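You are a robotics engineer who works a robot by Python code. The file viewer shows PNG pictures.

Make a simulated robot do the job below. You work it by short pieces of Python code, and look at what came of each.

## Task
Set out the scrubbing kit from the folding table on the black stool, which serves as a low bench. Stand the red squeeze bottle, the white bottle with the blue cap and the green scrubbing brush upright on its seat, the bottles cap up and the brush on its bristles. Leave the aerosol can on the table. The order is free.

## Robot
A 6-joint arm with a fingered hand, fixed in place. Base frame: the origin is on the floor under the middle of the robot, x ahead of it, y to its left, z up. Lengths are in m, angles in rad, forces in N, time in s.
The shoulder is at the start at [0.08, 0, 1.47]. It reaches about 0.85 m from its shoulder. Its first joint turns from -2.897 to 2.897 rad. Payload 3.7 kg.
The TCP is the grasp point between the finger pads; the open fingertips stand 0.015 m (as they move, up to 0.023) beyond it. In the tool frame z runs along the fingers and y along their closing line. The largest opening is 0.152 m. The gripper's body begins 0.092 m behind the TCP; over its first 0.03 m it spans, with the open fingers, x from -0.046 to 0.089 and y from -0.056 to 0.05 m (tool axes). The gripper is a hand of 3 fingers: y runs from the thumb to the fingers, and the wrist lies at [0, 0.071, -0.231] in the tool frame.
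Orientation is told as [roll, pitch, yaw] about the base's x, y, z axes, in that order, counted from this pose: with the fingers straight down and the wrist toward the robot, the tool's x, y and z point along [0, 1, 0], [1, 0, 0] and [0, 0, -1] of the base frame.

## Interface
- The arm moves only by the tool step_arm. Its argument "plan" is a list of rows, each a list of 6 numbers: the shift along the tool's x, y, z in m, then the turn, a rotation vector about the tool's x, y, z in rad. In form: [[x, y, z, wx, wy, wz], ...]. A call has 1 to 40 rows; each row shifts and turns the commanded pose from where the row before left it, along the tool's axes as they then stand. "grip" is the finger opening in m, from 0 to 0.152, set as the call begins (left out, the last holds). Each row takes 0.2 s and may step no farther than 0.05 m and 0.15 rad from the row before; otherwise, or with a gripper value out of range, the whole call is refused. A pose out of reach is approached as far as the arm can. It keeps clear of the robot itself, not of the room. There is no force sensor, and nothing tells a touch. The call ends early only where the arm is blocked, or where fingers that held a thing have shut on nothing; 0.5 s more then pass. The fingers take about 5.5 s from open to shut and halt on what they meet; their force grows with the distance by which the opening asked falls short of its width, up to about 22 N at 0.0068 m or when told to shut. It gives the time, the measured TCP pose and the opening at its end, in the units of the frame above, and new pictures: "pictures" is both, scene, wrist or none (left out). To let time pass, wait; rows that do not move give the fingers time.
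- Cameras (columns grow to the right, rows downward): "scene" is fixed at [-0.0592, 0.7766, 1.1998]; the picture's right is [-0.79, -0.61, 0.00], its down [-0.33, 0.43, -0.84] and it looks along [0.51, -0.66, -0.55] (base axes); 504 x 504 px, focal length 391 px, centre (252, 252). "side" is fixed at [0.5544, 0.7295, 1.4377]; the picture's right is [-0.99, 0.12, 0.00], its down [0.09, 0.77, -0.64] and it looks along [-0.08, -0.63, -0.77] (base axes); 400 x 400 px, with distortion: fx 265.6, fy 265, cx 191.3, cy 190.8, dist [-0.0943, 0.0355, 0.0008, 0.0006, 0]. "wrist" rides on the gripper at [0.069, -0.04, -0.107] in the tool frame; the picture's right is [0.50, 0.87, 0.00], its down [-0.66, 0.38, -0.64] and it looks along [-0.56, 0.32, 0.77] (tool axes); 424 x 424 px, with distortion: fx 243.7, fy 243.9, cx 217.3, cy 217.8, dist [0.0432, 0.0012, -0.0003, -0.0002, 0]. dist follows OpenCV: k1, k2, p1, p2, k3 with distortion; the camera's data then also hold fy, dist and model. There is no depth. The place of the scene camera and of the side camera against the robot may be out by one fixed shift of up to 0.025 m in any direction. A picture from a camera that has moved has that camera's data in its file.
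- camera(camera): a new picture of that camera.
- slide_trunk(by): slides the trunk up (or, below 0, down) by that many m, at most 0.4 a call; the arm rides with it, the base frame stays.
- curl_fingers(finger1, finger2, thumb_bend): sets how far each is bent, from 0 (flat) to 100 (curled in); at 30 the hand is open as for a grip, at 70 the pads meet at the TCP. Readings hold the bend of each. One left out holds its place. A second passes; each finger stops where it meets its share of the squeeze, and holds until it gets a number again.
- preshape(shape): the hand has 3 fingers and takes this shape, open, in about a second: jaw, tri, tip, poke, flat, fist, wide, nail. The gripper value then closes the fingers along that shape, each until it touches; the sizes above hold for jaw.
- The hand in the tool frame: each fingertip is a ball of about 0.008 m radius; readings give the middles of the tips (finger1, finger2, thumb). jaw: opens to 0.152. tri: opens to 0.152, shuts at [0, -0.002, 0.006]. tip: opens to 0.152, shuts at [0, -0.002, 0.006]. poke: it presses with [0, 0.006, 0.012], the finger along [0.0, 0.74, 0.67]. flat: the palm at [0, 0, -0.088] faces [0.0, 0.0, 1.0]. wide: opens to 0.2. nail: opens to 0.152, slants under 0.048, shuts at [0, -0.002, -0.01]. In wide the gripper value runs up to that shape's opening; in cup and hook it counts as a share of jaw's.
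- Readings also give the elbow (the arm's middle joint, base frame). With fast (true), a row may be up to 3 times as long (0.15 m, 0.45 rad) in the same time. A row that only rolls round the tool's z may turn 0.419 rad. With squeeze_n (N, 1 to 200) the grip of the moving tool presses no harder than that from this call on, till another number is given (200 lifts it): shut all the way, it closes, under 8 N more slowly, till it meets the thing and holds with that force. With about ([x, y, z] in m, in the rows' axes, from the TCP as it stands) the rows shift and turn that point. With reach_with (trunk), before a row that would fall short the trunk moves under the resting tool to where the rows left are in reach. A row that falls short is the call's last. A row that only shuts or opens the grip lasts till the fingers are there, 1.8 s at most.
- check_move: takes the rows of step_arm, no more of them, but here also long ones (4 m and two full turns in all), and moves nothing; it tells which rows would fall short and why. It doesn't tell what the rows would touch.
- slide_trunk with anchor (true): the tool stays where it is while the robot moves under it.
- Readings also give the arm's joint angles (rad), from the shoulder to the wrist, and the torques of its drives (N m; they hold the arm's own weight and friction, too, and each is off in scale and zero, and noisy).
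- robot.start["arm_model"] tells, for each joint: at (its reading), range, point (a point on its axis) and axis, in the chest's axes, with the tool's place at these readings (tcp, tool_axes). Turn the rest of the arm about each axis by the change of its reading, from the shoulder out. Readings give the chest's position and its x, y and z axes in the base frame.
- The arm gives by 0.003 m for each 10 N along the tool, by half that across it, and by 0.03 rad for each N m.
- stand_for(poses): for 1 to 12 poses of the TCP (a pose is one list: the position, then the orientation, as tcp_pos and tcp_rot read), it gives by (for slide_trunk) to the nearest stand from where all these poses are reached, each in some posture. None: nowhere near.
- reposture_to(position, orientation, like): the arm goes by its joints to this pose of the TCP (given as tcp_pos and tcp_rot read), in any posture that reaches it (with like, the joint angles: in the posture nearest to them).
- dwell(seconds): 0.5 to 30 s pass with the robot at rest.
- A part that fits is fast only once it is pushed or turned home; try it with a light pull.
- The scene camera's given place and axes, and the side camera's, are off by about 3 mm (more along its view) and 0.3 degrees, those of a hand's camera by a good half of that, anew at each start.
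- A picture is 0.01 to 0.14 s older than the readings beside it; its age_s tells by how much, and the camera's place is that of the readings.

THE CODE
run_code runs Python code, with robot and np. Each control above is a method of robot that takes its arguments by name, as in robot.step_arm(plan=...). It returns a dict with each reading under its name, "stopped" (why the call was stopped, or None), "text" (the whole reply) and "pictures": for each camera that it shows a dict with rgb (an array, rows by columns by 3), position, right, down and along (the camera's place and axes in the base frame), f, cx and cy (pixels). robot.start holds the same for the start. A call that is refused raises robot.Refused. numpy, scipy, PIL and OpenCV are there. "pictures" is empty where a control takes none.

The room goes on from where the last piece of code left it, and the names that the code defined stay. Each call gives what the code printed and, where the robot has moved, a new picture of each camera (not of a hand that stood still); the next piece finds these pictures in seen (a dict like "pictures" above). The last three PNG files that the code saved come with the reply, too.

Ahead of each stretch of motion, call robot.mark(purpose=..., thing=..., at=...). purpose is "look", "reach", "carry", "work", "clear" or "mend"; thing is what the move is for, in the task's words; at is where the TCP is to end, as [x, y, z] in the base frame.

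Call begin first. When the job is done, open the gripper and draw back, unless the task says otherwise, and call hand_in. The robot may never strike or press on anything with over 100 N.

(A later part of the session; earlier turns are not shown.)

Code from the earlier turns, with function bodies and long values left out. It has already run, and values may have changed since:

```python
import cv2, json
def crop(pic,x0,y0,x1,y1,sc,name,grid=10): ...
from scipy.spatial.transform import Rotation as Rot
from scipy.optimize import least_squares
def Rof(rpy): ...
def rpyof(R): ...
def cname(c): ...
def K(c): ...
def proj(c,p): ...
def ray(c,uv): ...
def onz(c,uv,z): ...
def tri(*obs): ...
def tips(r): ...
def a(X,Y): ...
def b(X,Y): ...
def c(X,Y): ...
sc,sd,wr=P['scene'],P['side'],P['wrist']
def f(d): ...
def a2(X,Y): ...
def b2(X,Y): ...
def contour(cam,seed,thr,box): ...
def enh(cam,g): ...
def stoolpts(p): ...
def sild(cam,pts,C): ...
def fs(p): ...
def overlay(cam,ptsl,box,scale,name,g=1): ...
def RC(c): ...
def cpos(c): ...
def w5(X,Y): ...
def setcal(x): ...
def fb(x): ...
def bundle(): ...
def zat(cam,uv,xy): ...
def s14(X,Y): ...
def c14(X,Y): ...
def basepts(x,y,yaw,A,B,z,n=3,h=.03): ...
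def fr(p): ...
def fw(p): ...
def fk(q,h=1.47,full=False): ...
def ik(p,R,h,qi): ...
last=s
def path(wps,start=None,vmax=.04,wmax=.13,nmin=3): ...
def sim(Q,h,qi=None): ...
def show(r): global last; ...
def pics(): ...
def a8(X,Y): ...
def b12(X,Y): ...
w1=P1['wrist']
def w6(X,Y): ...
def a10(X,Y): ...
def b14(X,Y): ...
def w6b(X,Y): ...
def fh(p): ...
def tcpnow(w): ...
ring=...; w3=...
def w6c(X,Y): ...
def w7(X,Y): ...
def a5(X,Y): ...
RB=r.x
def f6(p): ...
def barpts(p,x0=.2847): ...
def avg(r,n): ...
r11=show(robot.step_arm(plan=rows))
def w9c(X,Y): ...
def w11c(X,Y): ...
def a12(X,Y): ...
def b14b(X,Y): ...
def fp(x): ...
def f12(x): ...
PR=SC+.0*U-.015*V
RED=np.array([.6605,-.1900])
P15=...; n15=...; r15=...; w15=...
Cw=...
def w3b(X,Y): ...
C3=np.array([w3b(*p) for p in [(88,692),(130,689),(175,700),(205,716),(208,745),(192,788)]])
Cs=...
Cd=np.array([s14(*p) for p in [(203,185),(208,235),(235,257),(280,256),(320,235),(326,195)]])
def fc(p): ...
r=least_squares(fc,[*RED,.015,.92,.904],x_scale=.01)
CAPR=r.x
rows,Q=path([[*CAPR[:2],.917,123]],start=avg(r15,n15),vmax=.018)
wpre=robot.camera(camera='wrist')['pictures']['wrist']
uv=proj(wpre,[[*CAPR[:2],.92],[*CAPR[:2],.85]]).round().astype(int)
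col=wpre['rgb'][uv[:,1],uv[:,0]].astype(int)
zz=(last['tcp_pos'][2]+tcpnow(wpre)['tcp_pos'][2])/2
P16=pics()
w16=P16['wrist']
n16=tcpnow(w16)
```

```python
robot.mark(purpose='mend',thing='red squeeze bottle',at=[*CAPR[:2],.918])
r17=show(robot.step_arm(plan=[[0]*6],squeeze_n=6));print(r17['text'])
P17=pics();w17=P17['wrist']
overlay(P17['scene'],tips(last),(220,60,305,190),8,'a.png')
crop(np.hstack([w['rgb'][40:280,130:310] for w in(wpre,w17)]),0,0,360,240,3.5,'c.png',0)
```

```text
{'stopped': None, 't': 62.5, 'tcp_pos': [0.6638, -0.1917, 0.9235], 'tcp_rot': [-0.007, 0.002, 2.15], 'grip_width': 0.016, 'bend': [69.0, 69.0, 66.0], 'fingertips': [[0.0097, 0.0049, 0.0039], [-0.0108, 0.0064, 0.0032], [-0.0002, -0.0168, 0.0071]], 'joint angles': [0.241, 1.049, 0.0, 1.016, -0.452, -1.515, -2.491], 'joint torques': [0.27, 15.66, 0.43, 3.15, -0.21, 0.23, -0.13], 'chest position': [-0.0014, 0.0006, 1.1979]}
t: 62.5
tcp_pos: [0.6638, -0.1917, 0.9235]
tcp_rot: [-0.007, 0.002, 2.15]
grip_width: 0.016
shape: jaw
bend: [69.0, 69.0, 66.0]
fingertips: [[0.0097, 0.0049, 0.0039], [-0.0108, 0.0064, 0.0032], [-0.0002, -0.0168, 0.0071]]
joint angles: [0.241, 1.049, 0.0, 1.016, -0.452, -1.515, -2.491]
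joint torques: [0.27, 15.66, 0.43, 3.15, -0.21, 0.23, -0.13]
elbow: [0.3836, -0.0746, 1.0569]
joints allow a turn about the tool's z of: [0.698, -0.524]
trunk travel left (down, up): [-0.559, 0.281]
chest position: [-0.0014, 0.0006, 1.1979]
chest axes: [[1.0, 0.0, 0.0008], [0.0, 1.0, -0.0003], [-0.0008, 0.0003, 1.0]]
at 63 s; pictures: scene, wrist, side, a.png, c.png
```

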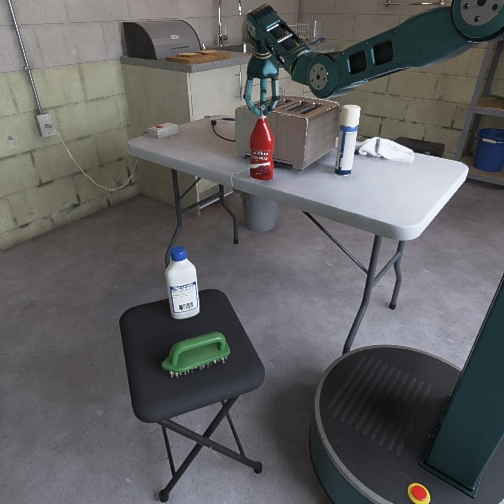

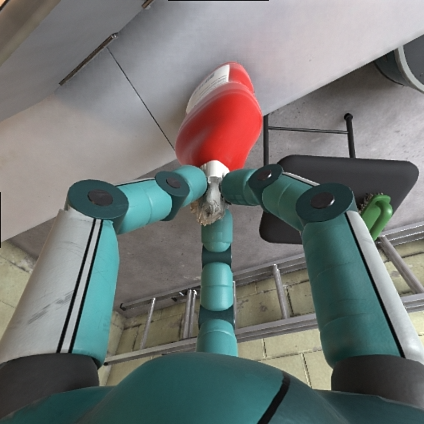

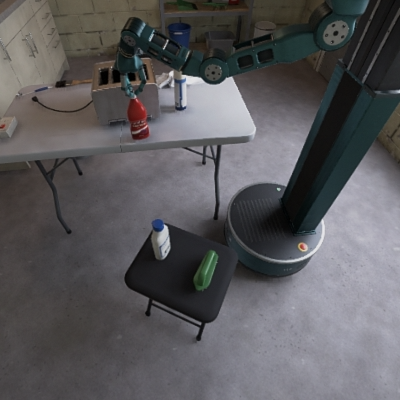

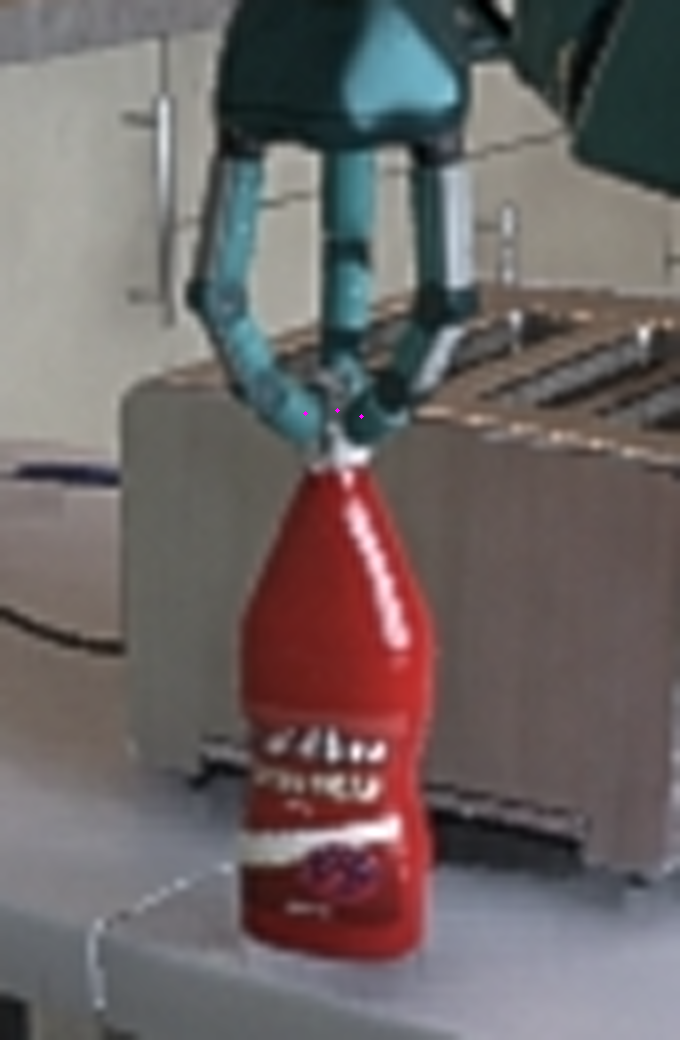

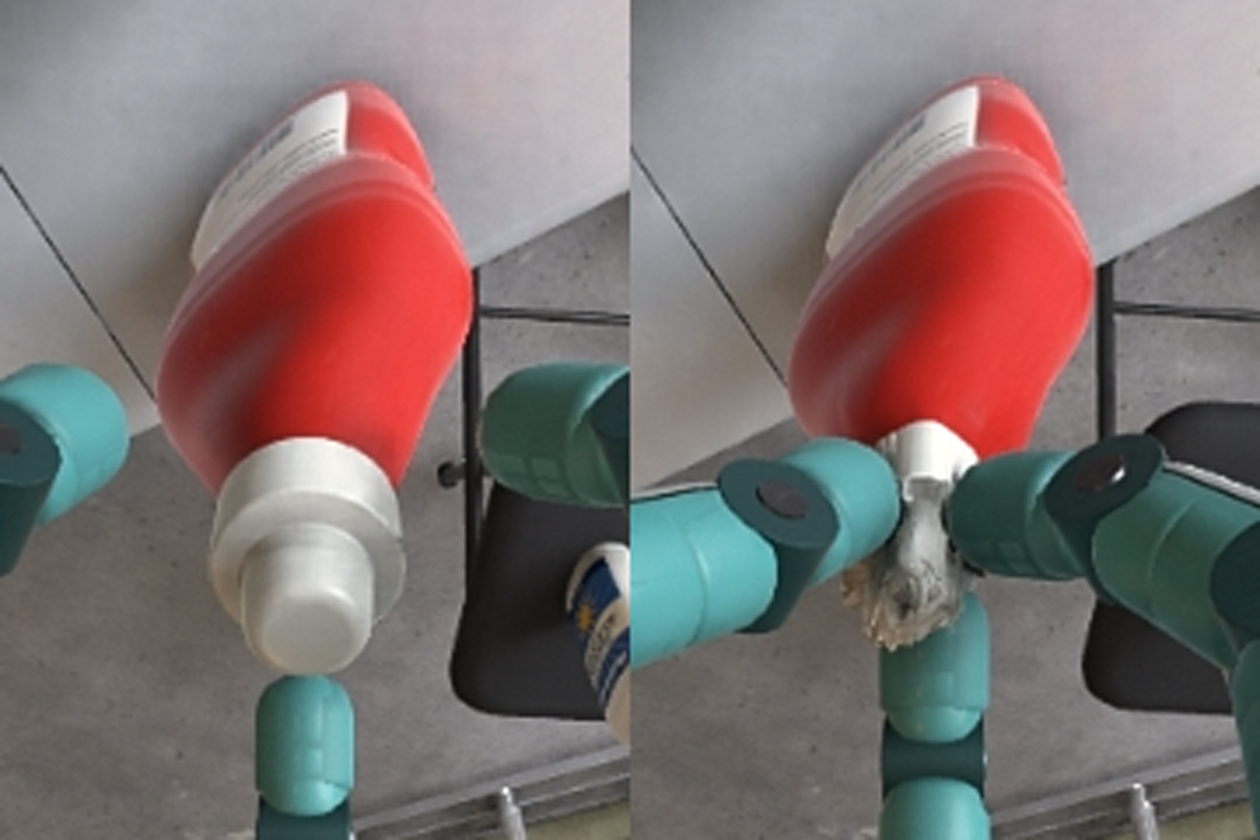

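```python
r18=show(robot.step_arm(plan=[[0]*6],grip=.045))
P18=pics();w18=P18['wrist'];n18=tcpnow(w18);print(n18)
overlay(P18['scene'],tips(last),(220,60,305,190),8,'a.png')
crop(np.hstack([w['rgb'][40:280,130:310] for w in(wpre,w18)]),0,0,360,240,3.5,'c.png',0)
```

```text
{'stopped': None, 't': 64.7, 'tcp_pos': [0.6635, -0.1922, 0.9174], 'tcp_rot': [-0.004, 0.002, 2.147], 'grip_width': 0.0458, 'bend': [58.0, 58.0, 58.0], 'fingertips': [[0.0263, 0.0153, 0.0057], [-0.0269, 0.0167, 0.0056], [-0.0001, -0.0311, 0.0058]], 'joint angles': [0.241, 1.045, 0.0, 1.011, -0.456, -1.51, -2.489], 'joint torques': [-0.09, 18.45, 0.37, 4.57, -0.28, 0.64, -0.04], 'chest position': [0.0, 0.0005, 1.1994]}
{'tcp_pos': array([ 0.6617, -0.194 ,  0.9179]), 'tcp_rot': array([-0.0008,  0.0027,  2.1495])}
at 65 s; pictures: scene, wrist, side, a.png, c.png
```

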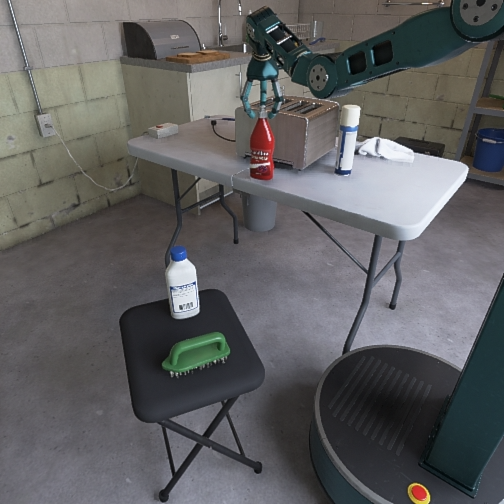

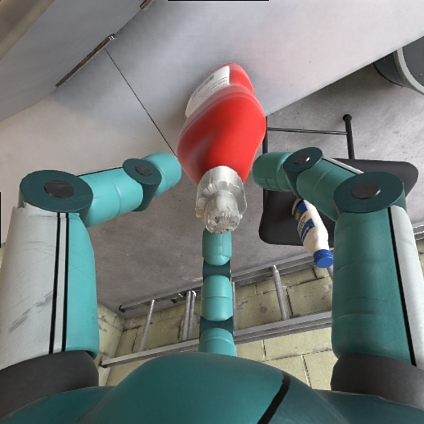

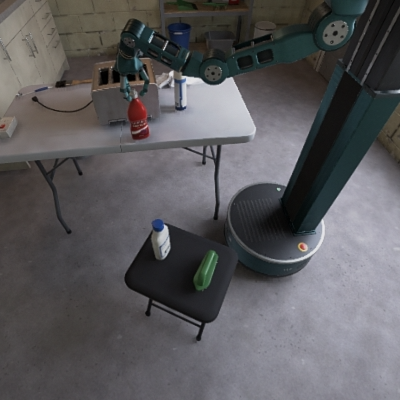

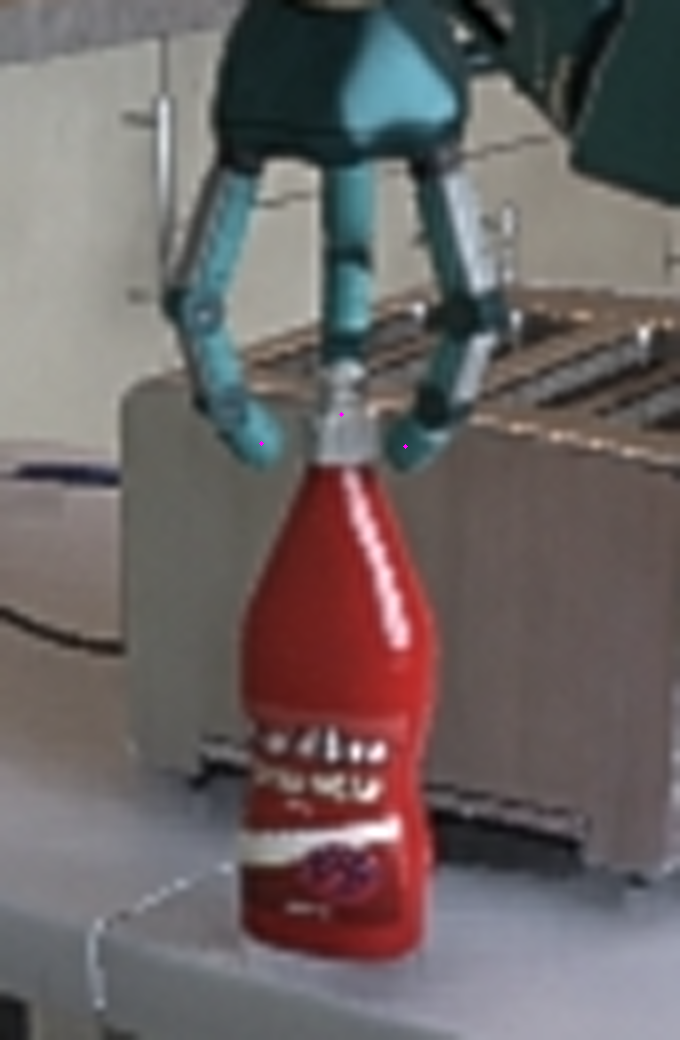

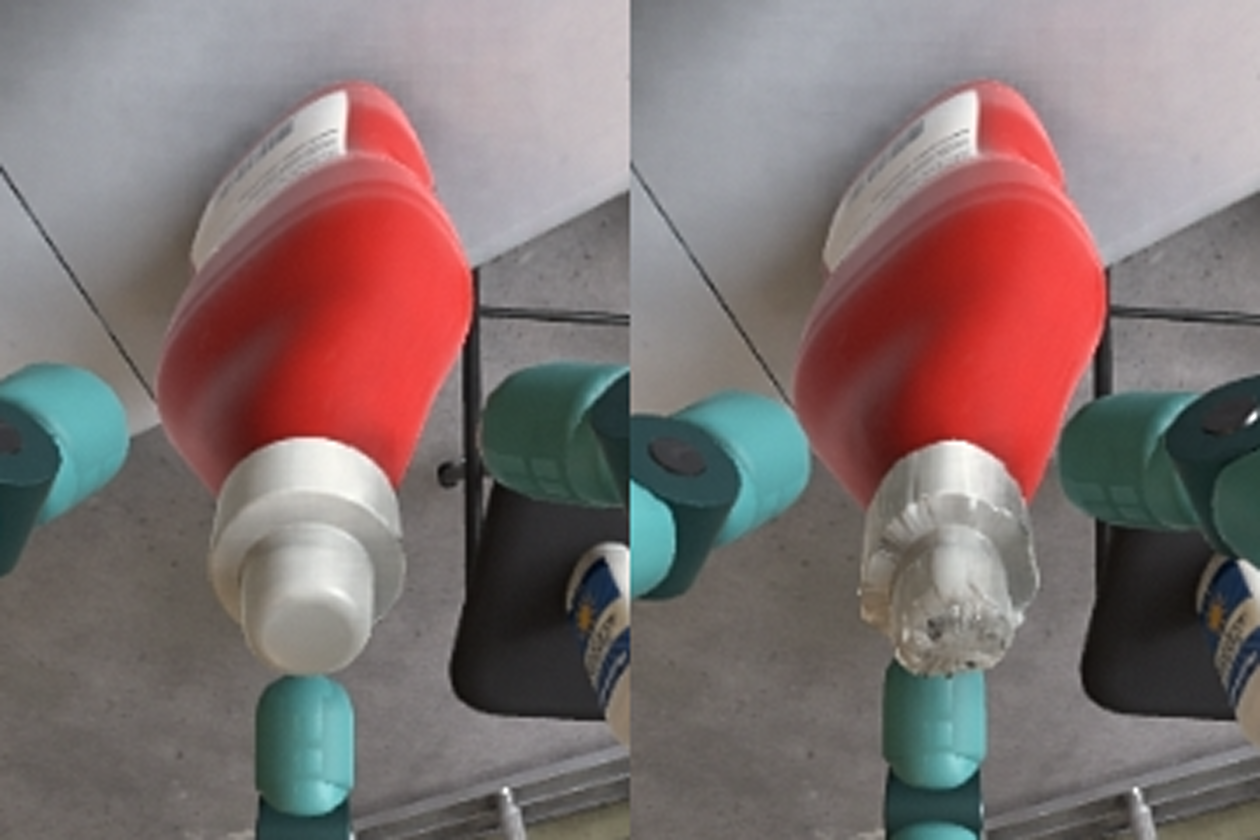

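```python
r19=show(robot.step_arm(plan=[[0,0,.0015,0,0,0],[0,0,.0015,0,0,0],[0]*6],grip=.021,squeeze_n=6))
P19=pics();w19=P19['wrist'];n19=tcpnow(w19);print(n19)
overlay(P19['scene'],tips(last),(220,60,305,190),8,'a.png')
crop(np.hstack([w['rgb'][40:280,130:310] for w in(w18,w19)]),0,0,360,240,3.5,'c.png',0)
```

```text
{'stopped': None, 't': 65.8, 'tcp_pos': [0.6643, -0.1912, 0.9148], 'tcp_rot': [-0.002, 0.002, 2.147], 'grip_width': 0.0274, 'bend': [65.0, 65.0, 63.0], 'fingertips': [[0.0158, 0.0089, 0.0051], [-0.0157, 0.0086, 0.0049], [-0.0007, -0.0172, 0.0037]], 'joint angles': [0.239, 1.038, 0.0, 1.012, -0.456, -1.506, -2.487], 'joint torques': [-0.07, 19.69, 0.42, 4.71, -0.31, 0.59, -0.07], 'chest position': [0.0002, 0.0004, 1.1994]}
{'tcp_pos': array([ 0.6609, -0.1918,  0.9147]), 'tcp_rot': array([-0.0033,  0.0025,  2.1486])}
at 66 s; pictures: scene, wrist, side, a.png, c.png
```

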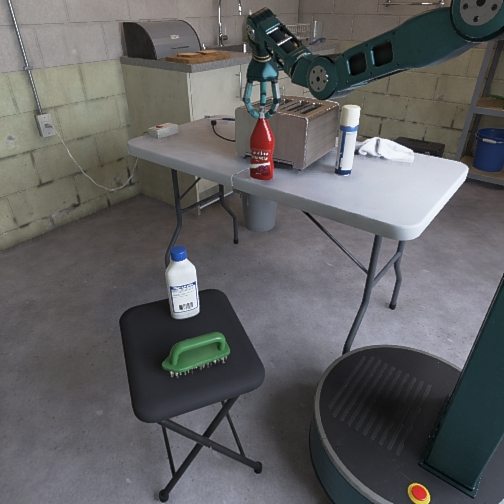

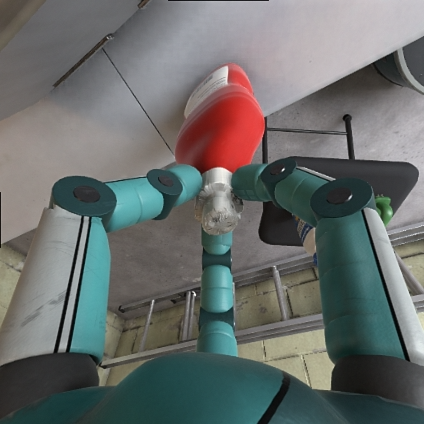

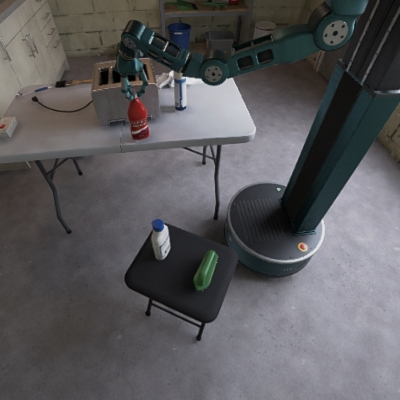

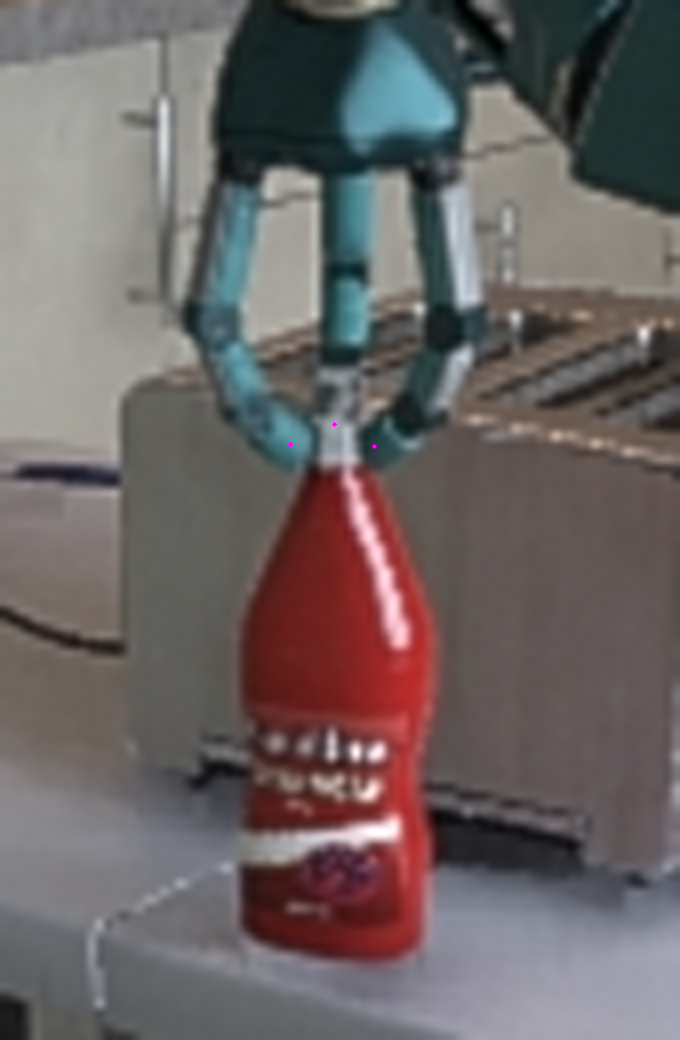

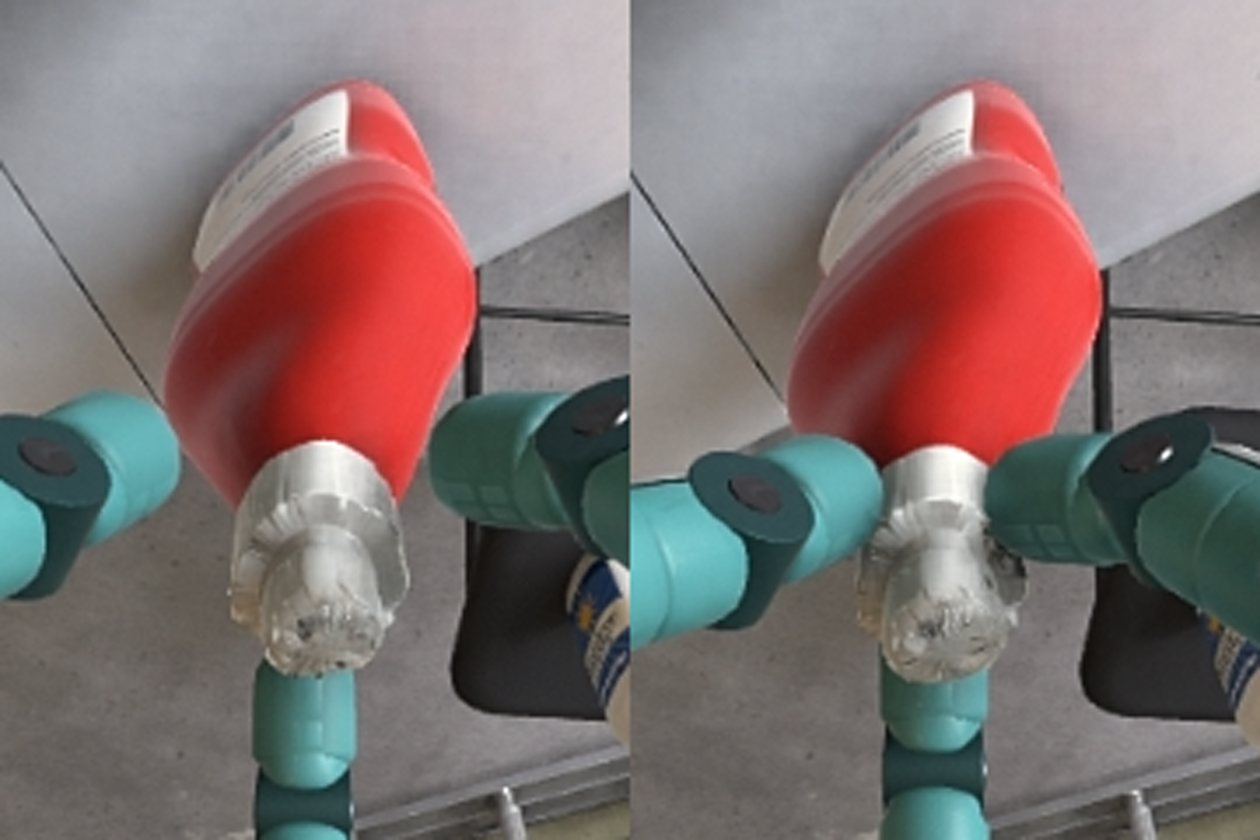

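```python
robot.mark(purpose='carry',thing='red squeeze bottle',at=[*PR,.656])
r20=show(robot.step_arm(plan=[[0,0,-d,0,0,0] for d in(.003,.005,.006,.005,.003)]))
P20=pics();w20=P20['wrist'];n20=tcpnow(w20);print(n20)
overlay(P20['scene'],tips(last),(220,60,305,190),8,'a.png')
crop(np.hstack([w['rgb'][40:280,130:310] for w in(w19,w20)]),0,0,360,240,3.5,'c.png',0)
```

```text
{'stopped': None, 't': 67.7, 'tcp_pos': [0.6629, -0.1921, 0.9401], 'tcp_rot': [-0.006, 0.004, 2.147], 'grip_width': 0.0237, 'bend': [69.0, 70.0, 64.0], 'fingertips': [[0.0117, 0.0072, 0.0033], [-0.0096, 0.0062, 0.002], [-0.0005, -0.0151, 0.0033]], 'joint angles': [0.239, 1.073, 0.0, 1.035, -0.456, -1.555, -2.51], 'joint torques': [-0.04, 18.59, 0.32, 3.78, -0.24, 0.58, -0.04], 'chest position': [0.0002, -0.0004, 1.1993]}
{'tcp_pos': array([ 0.6615, -0.1925,  0.9389]), 'tcp_rot': array([-0.0033,  0.0045,  2.1499])}
at 68 s; pictures: scene, wrist, side, a.png, c.png
```

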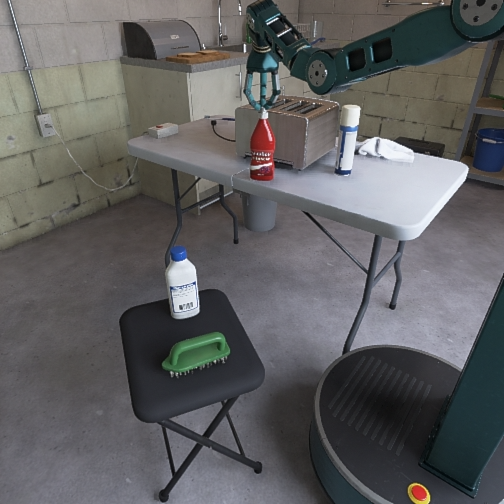

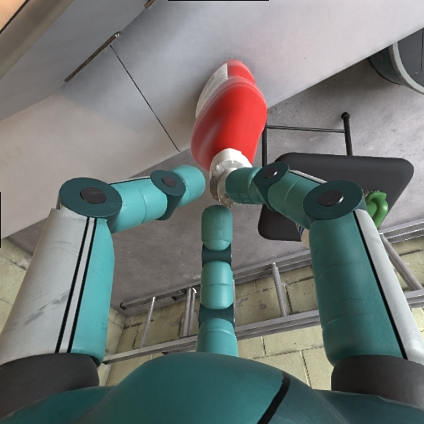

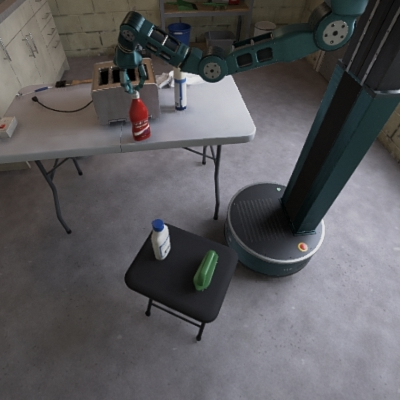

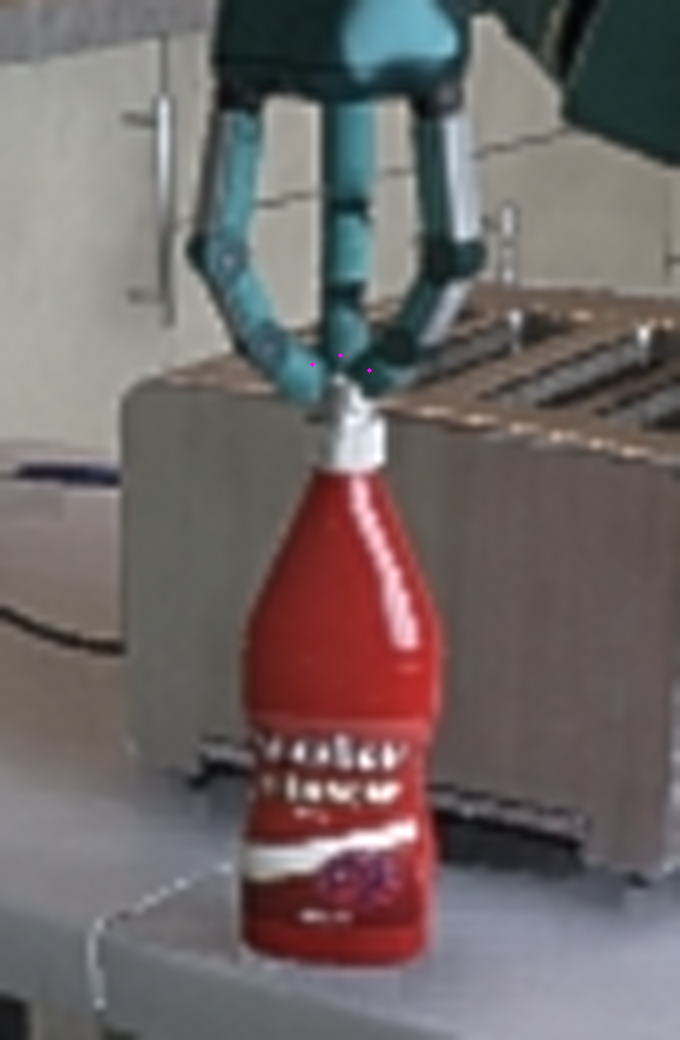

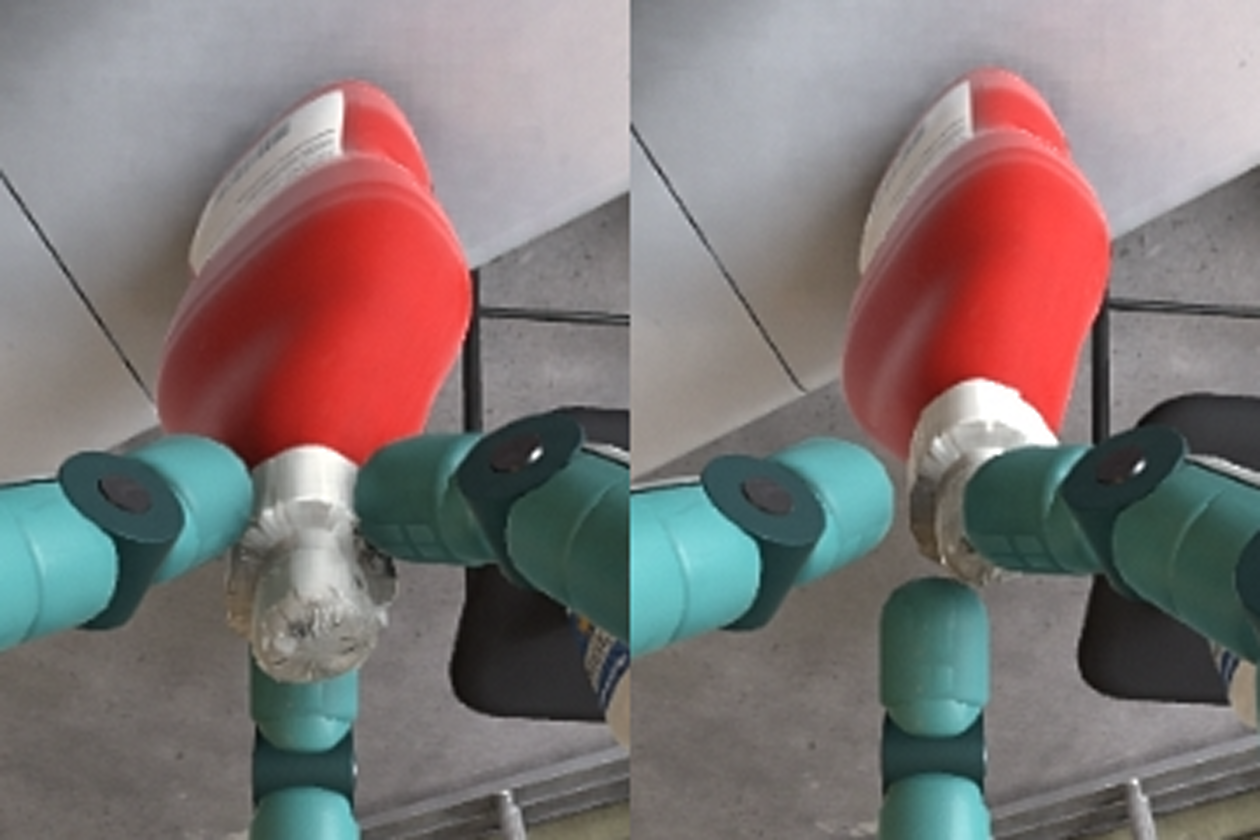

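```python
P21=pics();w21=P21['wrist'];n21=tcpnow(w21);print(n21)
crop(P21['scene'],240,95,290,190,11,'a.png',5)
crop(enh(P21['side'],1.5),115,80,165,150,14,'b.png',5)
crop(w21,140,50,310,230,6,'c.png',10)
def redmask(cam):
    im=cv2.resize(cam['rgb'],None,fx=4,fy=4,interpolation=cv2.INTER_CUBIC).astype(int);return (im[...,0]>im[...,1]*1.45+10)
for nm,cam in (('w3',w3),('scene',sc),('side',sd)):
    m=redmask(cam);d=CAPR[:2]-cpos(cam)[:2];d/=np.linalg.norm(d);n=np.array([-d[1],d[0]]);out=[]
    for z in np.arange(.72,.905,.01):
        t=np.linspace(-.06,.06,241);uv=proj(cam,np.c_[CAPR[0]+t*n[0],CAPR[1]+t*n[1],np.full(241,z)]);ij=((uv+.5)*4).astype(int);k=t[m[ij[:,1],ij[:,0]]]
        out.append((round(float(z),2),int(k.min()*1000),int(k.max()*1000)) if len(k) else None)
    print(nm,np.degrees(np.arctan2(d[1],d[0])).round(),out)
```

```text
{'tcp_pos': array([ 0.6615, -0.1925,  0.9389]), 'tcp_rot': array([-0.0033,  0.0045,  2.1499])}
w3 24.0 [(0.72, -14, 27), (0.73, -13, 27), (0.74, -12, 19), (0.75, -12, 24), (0.76, -12, 24), (0.77, -15, 24), (0.78, -17, 24), (0.79, -20, 27), (0.8, -21, 27), (0.81, -22, 27), (0.82, -23, 27), (0.83, -23, 26), (0.84, -23, 24), (0.85, -22, 21), (0.86, -18, 19), (0.87, -17, 17), (0.88, -17, 16), (0.89, -15, 15), None]
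scene -54.0 [(0.72, -36, 36), (0.73, -37, 35), (0.74, -39, 28), (0.75, -43, -12), (0.76, -41, 33), (0.77, -36, 34), (0.78, -34, 12), (0.79, -34, 31), (0.8, -37, 30), (0.81, -39, 36), (0.82, -38, 37), (0.83, -39, 36), (0.84, -38, 36), (0.85, -34, 33), (0.86, -30, 28), (0.87, -26, 24), (0.88, -21, 20), (0.89, -17, 16), (0.9, 4, 8)]
side -84.0 [(0.72, -36, 35), (0.73, -36, 3), (0.74, -37, -9), (0.75, -37, 35), (0.76, -26, 34), (0.77, -34, 33), (0.78, -33, 30), (0.79, -34, 31), (0.8, -39, 34), (0.81, -40, 37), (0.82, -40, 37), (0.83, -40, 36), (0.84, -39, 35), (0.85, -38, 32), (0.86, -33, 28), (0.87, -29, 24), (0.88, -25, 20), (0.89, -20, 14), None]
at 68 s; pictures: a.png, b.png, c.png
```

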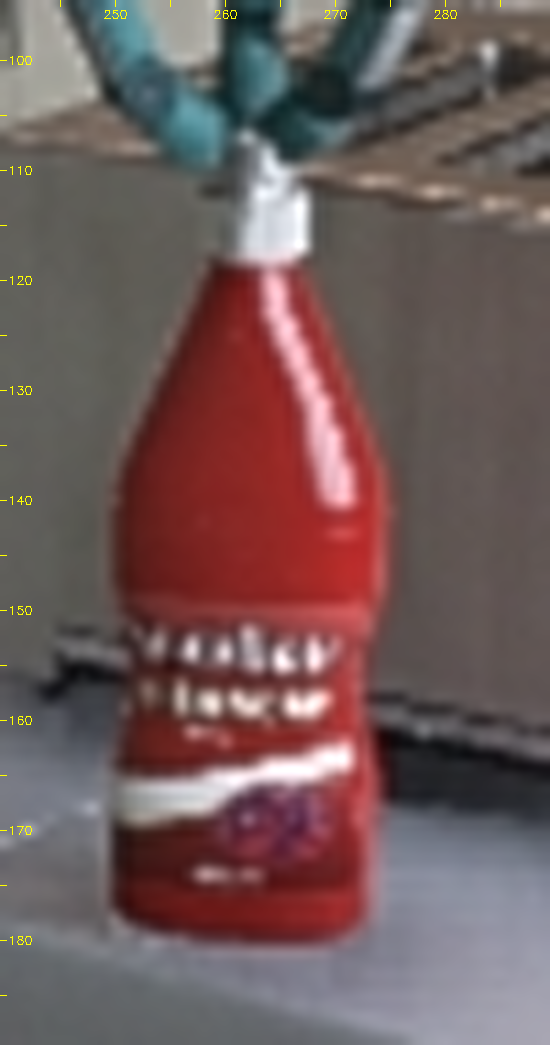

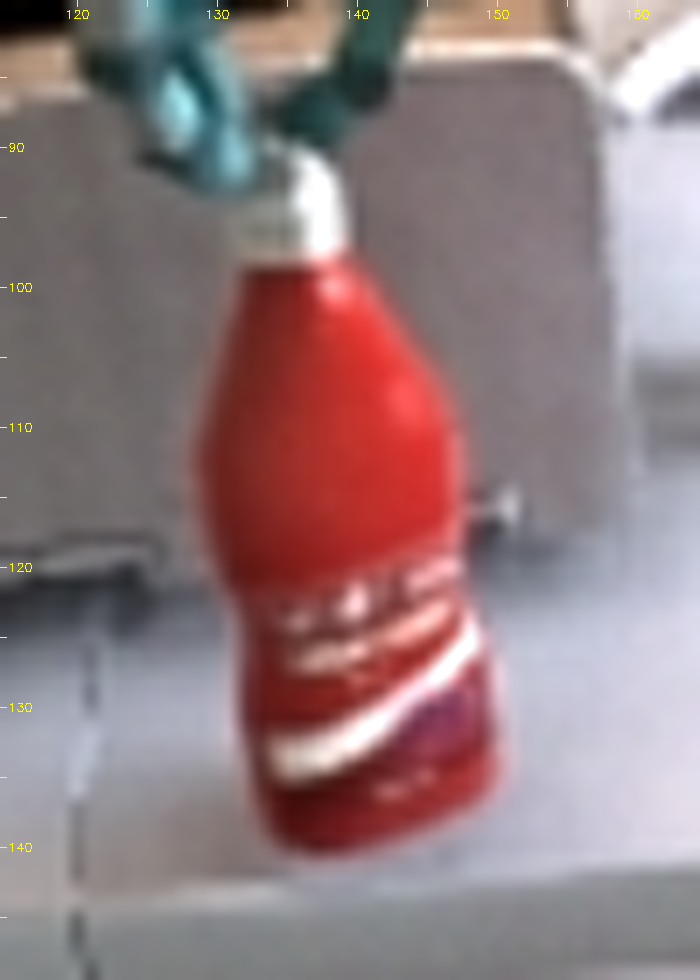

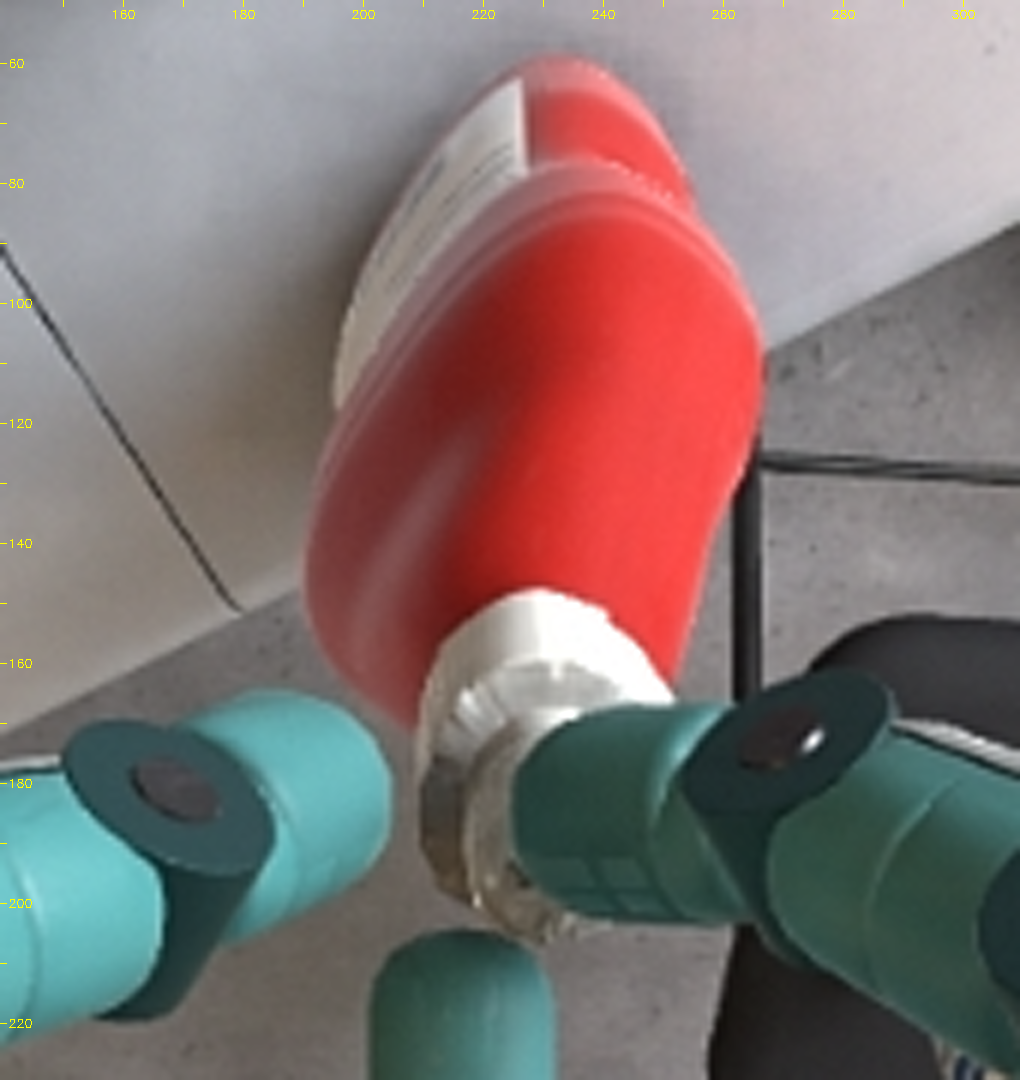

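```python
def q11(X,Y): return (240+X/11-.5,95+Y/11-.5)
def w6d(X,Y): return (140+X/6-.5,50+Y/6-.5)
Rs2=np.array([q11(*p) for p in [(112,880),(115,920),(140,937),(200,945),(290,945),(345,936),(372,910),(376,860)]])
Rd2=np.array([s14(*p) for p in [(253,795),(272,840),(315,857),(370,850),(440,820),(485,795),(503,760),(500,720)]])
Rw2=np.array([w6d(*p) for p in [(400,200),(460,115),(520,68),(565,56),(615,75),(660,130)]])
def fr2(p):
    pts=basepts(p[0],p[1],p[2],RB[3],p[3],.7125,n=2.6);return np.r_[sild(sc,pts,Rs2),sild(sd,pts,Rd2),sild(w21,pts,Rw2)*.5]
r=least_squares(fr2,[*RB[:3],.023],x_scale=.01);print('base',r.x,np.degrees(r.x[2]),r.fun.round(1));RB2=r.x
Cw2=np.array([w6d(*p) for p in [(540,588),(590,601),(640,645),(470,615),(430,665),(416,740),(420,840),(440,890)]])
def fc2(p):
    q=np.vstack([ring(p[:2],.0148,.9195),ring(p[:2],.0148,.9038)]);return sild(w21,q,Cw2)
r=least_squares(fc2,CAPR[:2],x_scale=.01);print('cap',r.x,r.fun.round(1));CAP2=r.x
print('cap fixed cams',tri((sc,q11(262,258)),(sd,s14(292,250))),'before',tri((sc,q11(250,248)),(sd,s14(270,241))))
Bw=np.array([w6d(*p) for p in [(600,158),(660,178),(720,245),(760,330),(764,400),(540,170),(470,220),(390,320),(335,420),(305,540),(312,630)]])
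def fbul(p):
    t=np.linspace(0,2*np.pi,60,endpoint=False);n=2.4
    o=np.vstack([np.c_[(p[3]-dr)*np.sign(np.cos(t))*abs(np.cos(t))**(2/n),(p[4]-dr*.6)*np.sign(np.sin(t))*abs(np.sin(t))**(2/n),np.full(60,z)] for z,dr in((.802,.002),(.815,0),(.83,.0005),(.845,.004))])
    return np.r_[sild(w21,o@Rot.from_euler('z',p[2]).as_matrix().T+[p[0],p[1],0],Bw),(p[:2]-(CAP2+RB2[:2])/2)/.002]
r=least_squares(fbul,[*RB2[:3],.04,.024],x_scale=.01);print('bulge',r.x,np.degrees(r.x[2]),r.fun.round(1))
print('table edge',onz(w21,w6d(1015,222),.708),onz(w21,w6d(240,612),.708))
print('toaster corner top',tri((P15['scene'],(307,117)),(sd,b(455,232))),tri((w1,c(497,722)),(sd,b(480,440))))
crop(P15['scene'],225,85,375,190,7,'a.png',10)
crop(w21,0,0,424,220,2.8,'b.png',20)
```

```text
base [ 0.6558 -0.1863  0.5206  0.0265] 29.82681670288111 [-0.2  0.3  0.7  0.4  0.1 -0.  -0.  -0.  -0.1  0.1 -0.2 -0.2 -0.4 -0.1
 -0.   0.1  0.2 -0.1 -0.2  0.2  0.3 -0.4]
cap [ 0.6548 -0.1883] [ 1.5  0.2 -2.   0.6 -0.7 -1.3 -1.1  1.3]
cap fixed cams (array([ 0.6554, -0.1893,  0.9006]), [0.0009, 0.0009]) before (array([ 0.6613, -0.1919,  0.902 ]), [0.0007, 0.0007])
bulge [ 0.6562 -0.187   0.4861  0.0409  0.0266] 27.852386882584607 [ 0.6  0.5 -1.3 -0.3  0.6  0.2 -0.3 -0.1 -0.  -0.2  0.3  0.5  0.1]
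table edge [ 0.5601 -0.1468  0.708 ] [ 0.7484 -0.1475  0.708 ]
toaster corner top (array([ 0.5761, -0.3103,  0.8909]), [0.0022, 0.0022]) (array([ 0.5763, -0.3114,  0.7203]), [0.0058, 0.0058])
at 68 s; pictures: a.png, b.png
```

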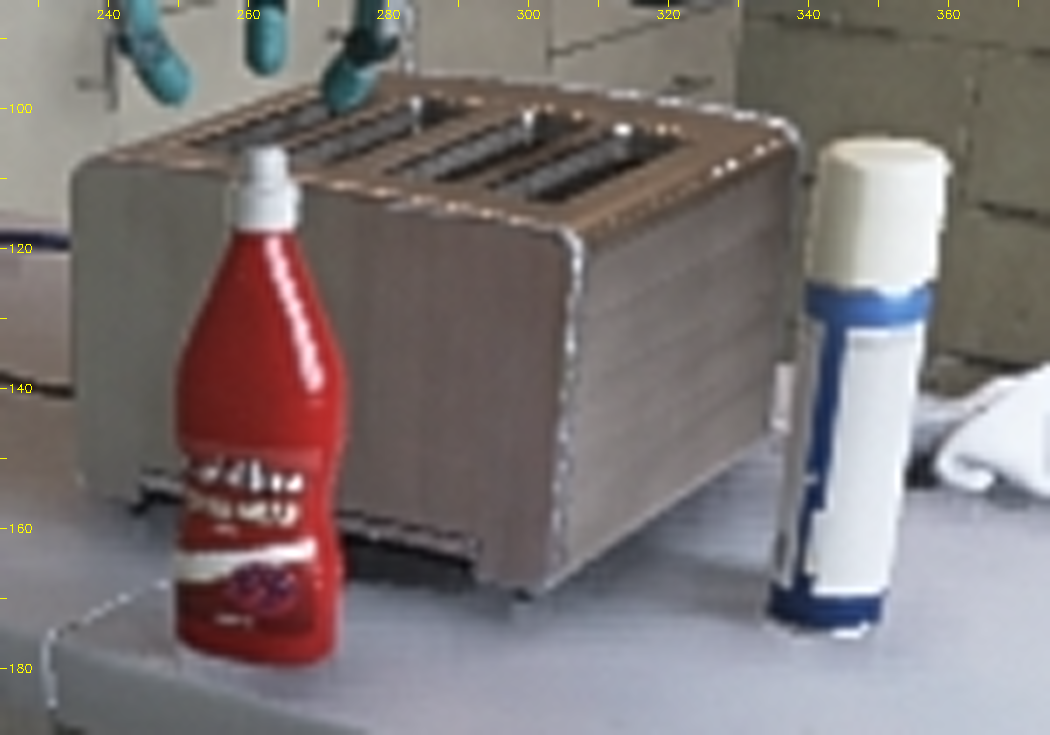

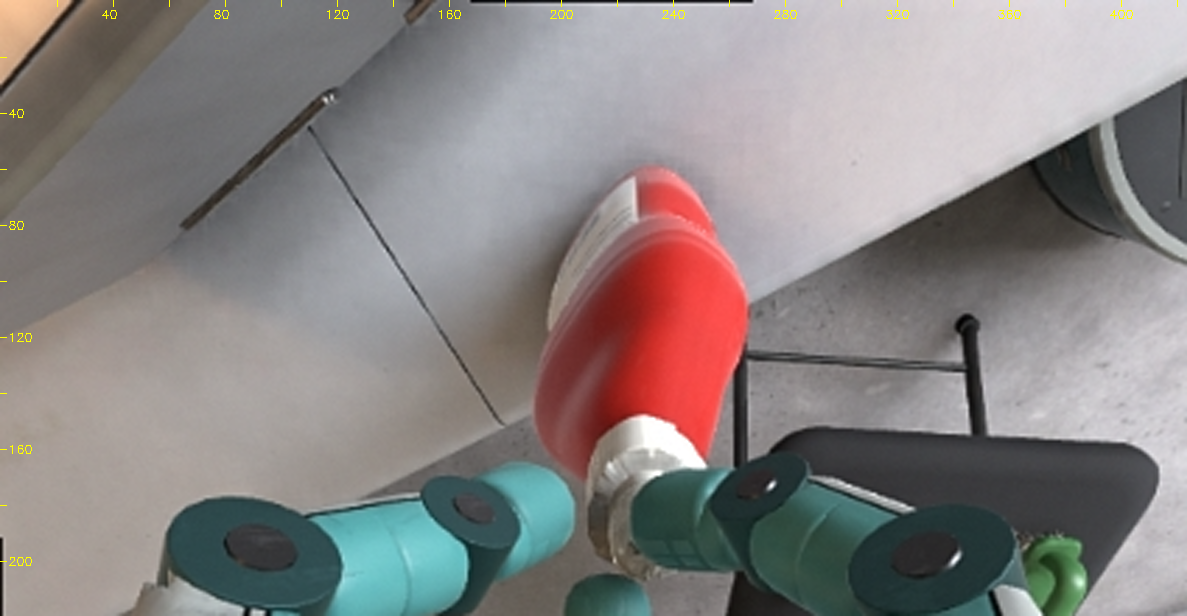

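```python
print('toaster foot line',[onz(w21,(X/2.8-.5,Y/2.8-.5),.72).round(3) for X,Y in [(10,330),(100,285),(180,232),(335,100),(405,25)]])
RC2=np.array([.6558,-.1872]);RY=np.radians(29)
def Rside(az,th):
    az,th=np.radians([az,th]);z=np.array([np.cos(az)*np.cos(th),np.sin(az)*np.cos(th),-np.sin(th)]);y=np.array([-np.sin(az),np.cos(az),0]);return np.c_[np.cross(y,z),y,z]
def handmodel(op):
    r=op/2+.008;rk=np.interp(r,[.01,.026,.042,.055],[.048,.056,.064,.069]);o=[]
    def cap(p,q,rad,n=6): o.extend([np.r_[np.array(p)*(1-t)+np.array(q)*t,rad] for t in np.linspace(0,1,n)])
    for an in np.radians([30,150,270]):
        e=np.array([np.cos(an),np.sin(an)]);J=[[*(e*.038),-.089],[*(e*rk),-.048],[*(e*(r+.012)),-.012],[*(e*r),.006]]
        cap(J[0],J[1],.0115);cap(J[1],J[2],.0095);cap(J[2],J[3],.008)
        cap([*(e*.03),-.104],[*(e*.02),-.13],.019)
    cap([0,0,-.122],[0,0,-.14],.035);cap([0,.01,-.155],[0,.071,-.231],.05);cap([.03,-.018,-.12],[.072,-.04,-.108],.019)
    return np.array(o)
ZP=[.7125,.75,.78,.815,.84,.9,.92,.936];AP=[.039,.038,.034,.041,.039,.0155,.0155,.01];BP=[.025,.024,.0205,.026,.025,.0155,.0155,.01]
def bottlepts(xy,yaw,z0=.7125):
    t=np.linspace(0,2*np.pi,60,endpoint=False);n=2.4
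    return np.vstack([np.c_[np.interp(z,ZP,AP)*np.sign(np.cos(t))*abs(np.cos(t))**(2/n),np.interp(z,ZP,BP)*np.sign(np.sin(t))*abs(np.sin(t))**(2/n),np.full(60,z-.7125+z0)] for z in np.arange(.7125,.9365,.003)])@Rot.from_euler('z',yaw).as_matrix().T+[*xy,0]
from scipy.spatial import cKDTree
tf=np.array([[.55,-.55],[.574,-.31],[.66,-.287],[.75,-.277],[.835,-.28],[.81,-.55]])
tl=np.vstack([np.linspace(p,q,30) for p,q in zip(tf[:-1],tf[1:])])
OB={'red':cKDTree(bottlepts(RC2,RY)),'toaster':cKDTree(np.vstack([np.c_[tl,np.full(len(tl),z)] for z in np.arange(.715,.9,.006)])),'can':cKDTree(np.vstack([ring([.4687,-.3872],.028,z) for z in np.arange(.715,.93,.006)]))}
def clear(p,op,OB,zt):
    H=handmodel(op);W=H[:,:3]@Rof(p[3:]).T+p[:3];return {**{k:int(1000*(t.query(W)[0]-H[:,3]).min()) for k,t in OB.items()},'top':int(1000*((W[:,2]-H[:,3]).min()-zt))}
AZ,TH=26,36;Rg=Rside(AZ,TH);Gc=np.r_[RC2,.781];pgr=Gc-Rg@[0,-.0125,.006];fw_=np.array([np.cos(np.radians(AZ)),np.sin(np.radians(AZ)),0]);print(pgr,rpyof(Rg))
st=avg(r20,n21)
pre=pgr-.07*fw_+[0,0,.03]+.003*Rg[:,1]
wps=[[.659,-.192,.962,*st['tcp_rot']],[.615,-.197,.965,*rpyof(Rside(30,78))],[.572,-.205,.895,*rpyof(Rside(27,54))],[*pre,*rpyof(Rg)]]
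rows,Q=path(wps,start=st,vmax=.022,wmax=.1)
q=np.array(last['joint angles'])
for i,p in enumerate(list(Q)+[np.r_[pre*(1-t)+pgr*t,rpyof(Rg)] for t in(.3,.6,.8,1)]):
    op=min(.105,.015+max(0,i*.2-.2)*.0276) if i<len(Q) else .105;q,e=ik(p[:3],Rof(p[3:]),1.199,q);print(p[:3].round(3),round(op,3),clear(p,op,OB,.713),q.round(2),round(e,4),fk(q,1.199,True)[2][2].round(2))
print(robot.check_move(plan=rows)['text'])
```

```text
toaster foot line [array([ 0.919, -0.288,  0.72 ]), array([ 0.867, -0.284,  0.72 ]), array([ 0.819, -0.284,  0.72 ]), array([ 0.73 , -0.289,  0.72 ]), array([ 0.694, -0.294,  0.72 ])]
[ 0.646  -0.1781  0.7845] [-0.9425  0.      2.0246]
[ 0.662 -0.192  0.939] 0.015 {'red': -6, 'toaster': 80, 'can': 189, 'top': 212} [ 0.24  1.06  0.    1.05 -0.45 -1.56 -2.51] 0.0 [ 0.39 -0.08  1.06]
[ 0.662 -0.192  0.945] 0.015 {'red': -3, 'toaster': 83, 'can': 192, 'top': 217} [ 0.24  1.07  0.    1.05 -0.45 -1.57 -2.52] 0.0 [ 0.39 -0.08  1.07]
[ 0.661 -0.192  0.958] 0.021 {'red': 10, 'toaster': 88, 'can': 200, 'top': 231} [ 0.24  1.09  0.    1.07 -0.45 -1.6  -2.53] 0.0 [ 0.39 -0.08  1.07]
[ 0.652 -0.193  0.963] 0.026 {'red': 15, 'toaster': 90, 'can': 195, 'top': 235} [ 0.25  1.06  0.    1.16 -0.44 -1.65 -2.55] 0.0 [ 0.39 -0.08  1.06]
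[ 0.63  -0.195  0.965] 0.032 {'red': 20, 'toaster': 89, 'can': 170, 'top': 235} [ 0.3   0.96  0.    1.4  -0.37 -1.72 -2.54] 0.0 [ 0.37 -0.09  1.03]
[ 0.612 -0.197  0.965] 0.037 {'red': 28, 'toaster': 89, 'can': 148, 'top': 232} [ 0.34  0.88  0.    1.57 -0.3  -1.77 -2.51] 0.0 [ 0.35 -0.1   1.01]
[ 0.6   -0.199  0.958] 0.043 {'red': 32, 'toaster': 84, 'can': 126, 'top': 223} [ 0.39  0.81  0.    1.69 -0.22 -1.76 -2.48] 0.0 [ 0.33 -0.1   0.99]
[ 0.588 -0.201  0.943] 0.048 {'red': 35, 'toaster': 73, 'can': 100, 'top': 205} [ 0.43  0.72  0.    1.79 -0.15 -1.73 -2.43] 0.0 [ 0.31 -0.11  0.97]
[ 0.579 -0.203  0.925] 0.054 {'red': 38, 'toaster': 58, 'can': 74, 'top': 184} [ 0.48  0.62  0.    1.86 -0.07 -1.66 -2.39] 0.0 [ 0.28 -0.1   0.94]
[ 0.573 -0.205  0.906] 0.059 {'red': 41, 'toaster': 46, 'can': 54, 'top': 161} [ 0.52  0.53  0.    1.9   0.   -1.56 -2.35] 0.0 [ 0.26 -0.1   0.92]
[ 0.572 -0.205  0.888] 0.065 {'red': 41, 'toaster': 34, 'can': 44, 'top': 141} [ 0.55  0.46  0.    1.9   0.07 -1.44 -2.32] 0.0 [ 0.24 -0.1   0.91]
[ 0.572 -0.206  0.87 ] 0.07 {'red': 37, 'toaster': 22, 'can': 43, 'top': 119} [ 0.58  0.39  0.    1.89  0.13 -1.32 -2.3 ] 0.0 [ 0.22 -0.09  0.9 ]
[ 0.574 -0.206  0.851] 0.076 {'red': 32, 'toaster': 18, 'can': 42, 'top': 97} [ 0.61  0.33  0.    1.85  0.19 -1.18 -2.3 ] 0.0 [ 0.2  -0.08  0.89]
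[ 0.577 -0.206  0.831] 0.081 {'red': 26, 'toaster': 15, 'can': 42, 'top': 73} [ 0.63  0.29  0.    1.79  0.26 -1.04 -2.32] 0.0 [ 0.19 -0.08  0.88]
[ 0.58  -0.206  0.819] 0.087 {'red': 22, 'toaster': 13, 'can': 42, 'top': 58} [ 0.64  0.27  0.    1.74  0.31 -0.95 -2.33] 0.0 [ 0.18 -0.07  0.88]
[ 0.582 -0.206  0.815] 0.092 {'red': 21, 'toaster': 12, 'can': 42, 'top': 52} [ 0.64  0.26  0.    1.72  0.33 -0.92 -2.34] 0.0 [ 0.18 -0.07  0.88]
[ 0.601 -0.198  0.806] 0.105 {'red': 14, 'toaster': 14, 'can': 55, 'top': 38} [ 0.59  0.29  0.    1.64  0.29 -0.86 -2.31] 0.0 [ 0.19 -0.07  0.88]
[ 0.62  -0.189  0.797] 0.105 {'red': 10, 'toaster': 18, 'can': 70, 'top': 29} [ 0.55  0.32  0.    1.57  0.25 -0.8  -2.27] 0.0 [ 0.2  -0.07  0.89]
[ 0.633 -0.184  0.791] 0.105 {'red': 10, 'toaster': 20, 'can': 81, 'top': 23} [ 0.52  0.34  0.    1.51  0.22 -0.76 -2.24] 0.0 [ 0.21 -0.07  0.89]
[ 0.646 -0.178  0.785] 0.105 {'red': 12, 'toaster': 22, 'can': 93, 'top': 17} [ 0.49  0.36  0.    1.45  0.19 -0.72 -2.22] 0.0 [ 0.22 -0.07  0.89]
every row is in reach
fingertips at the last pose, as now bent (base frame): [[0.575, -0.201, 0.8], [0.589, -0.193, 0.821], [0.593, -0.219, 0.81]]
at 68 s; pictures: scene, wrist, side
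```

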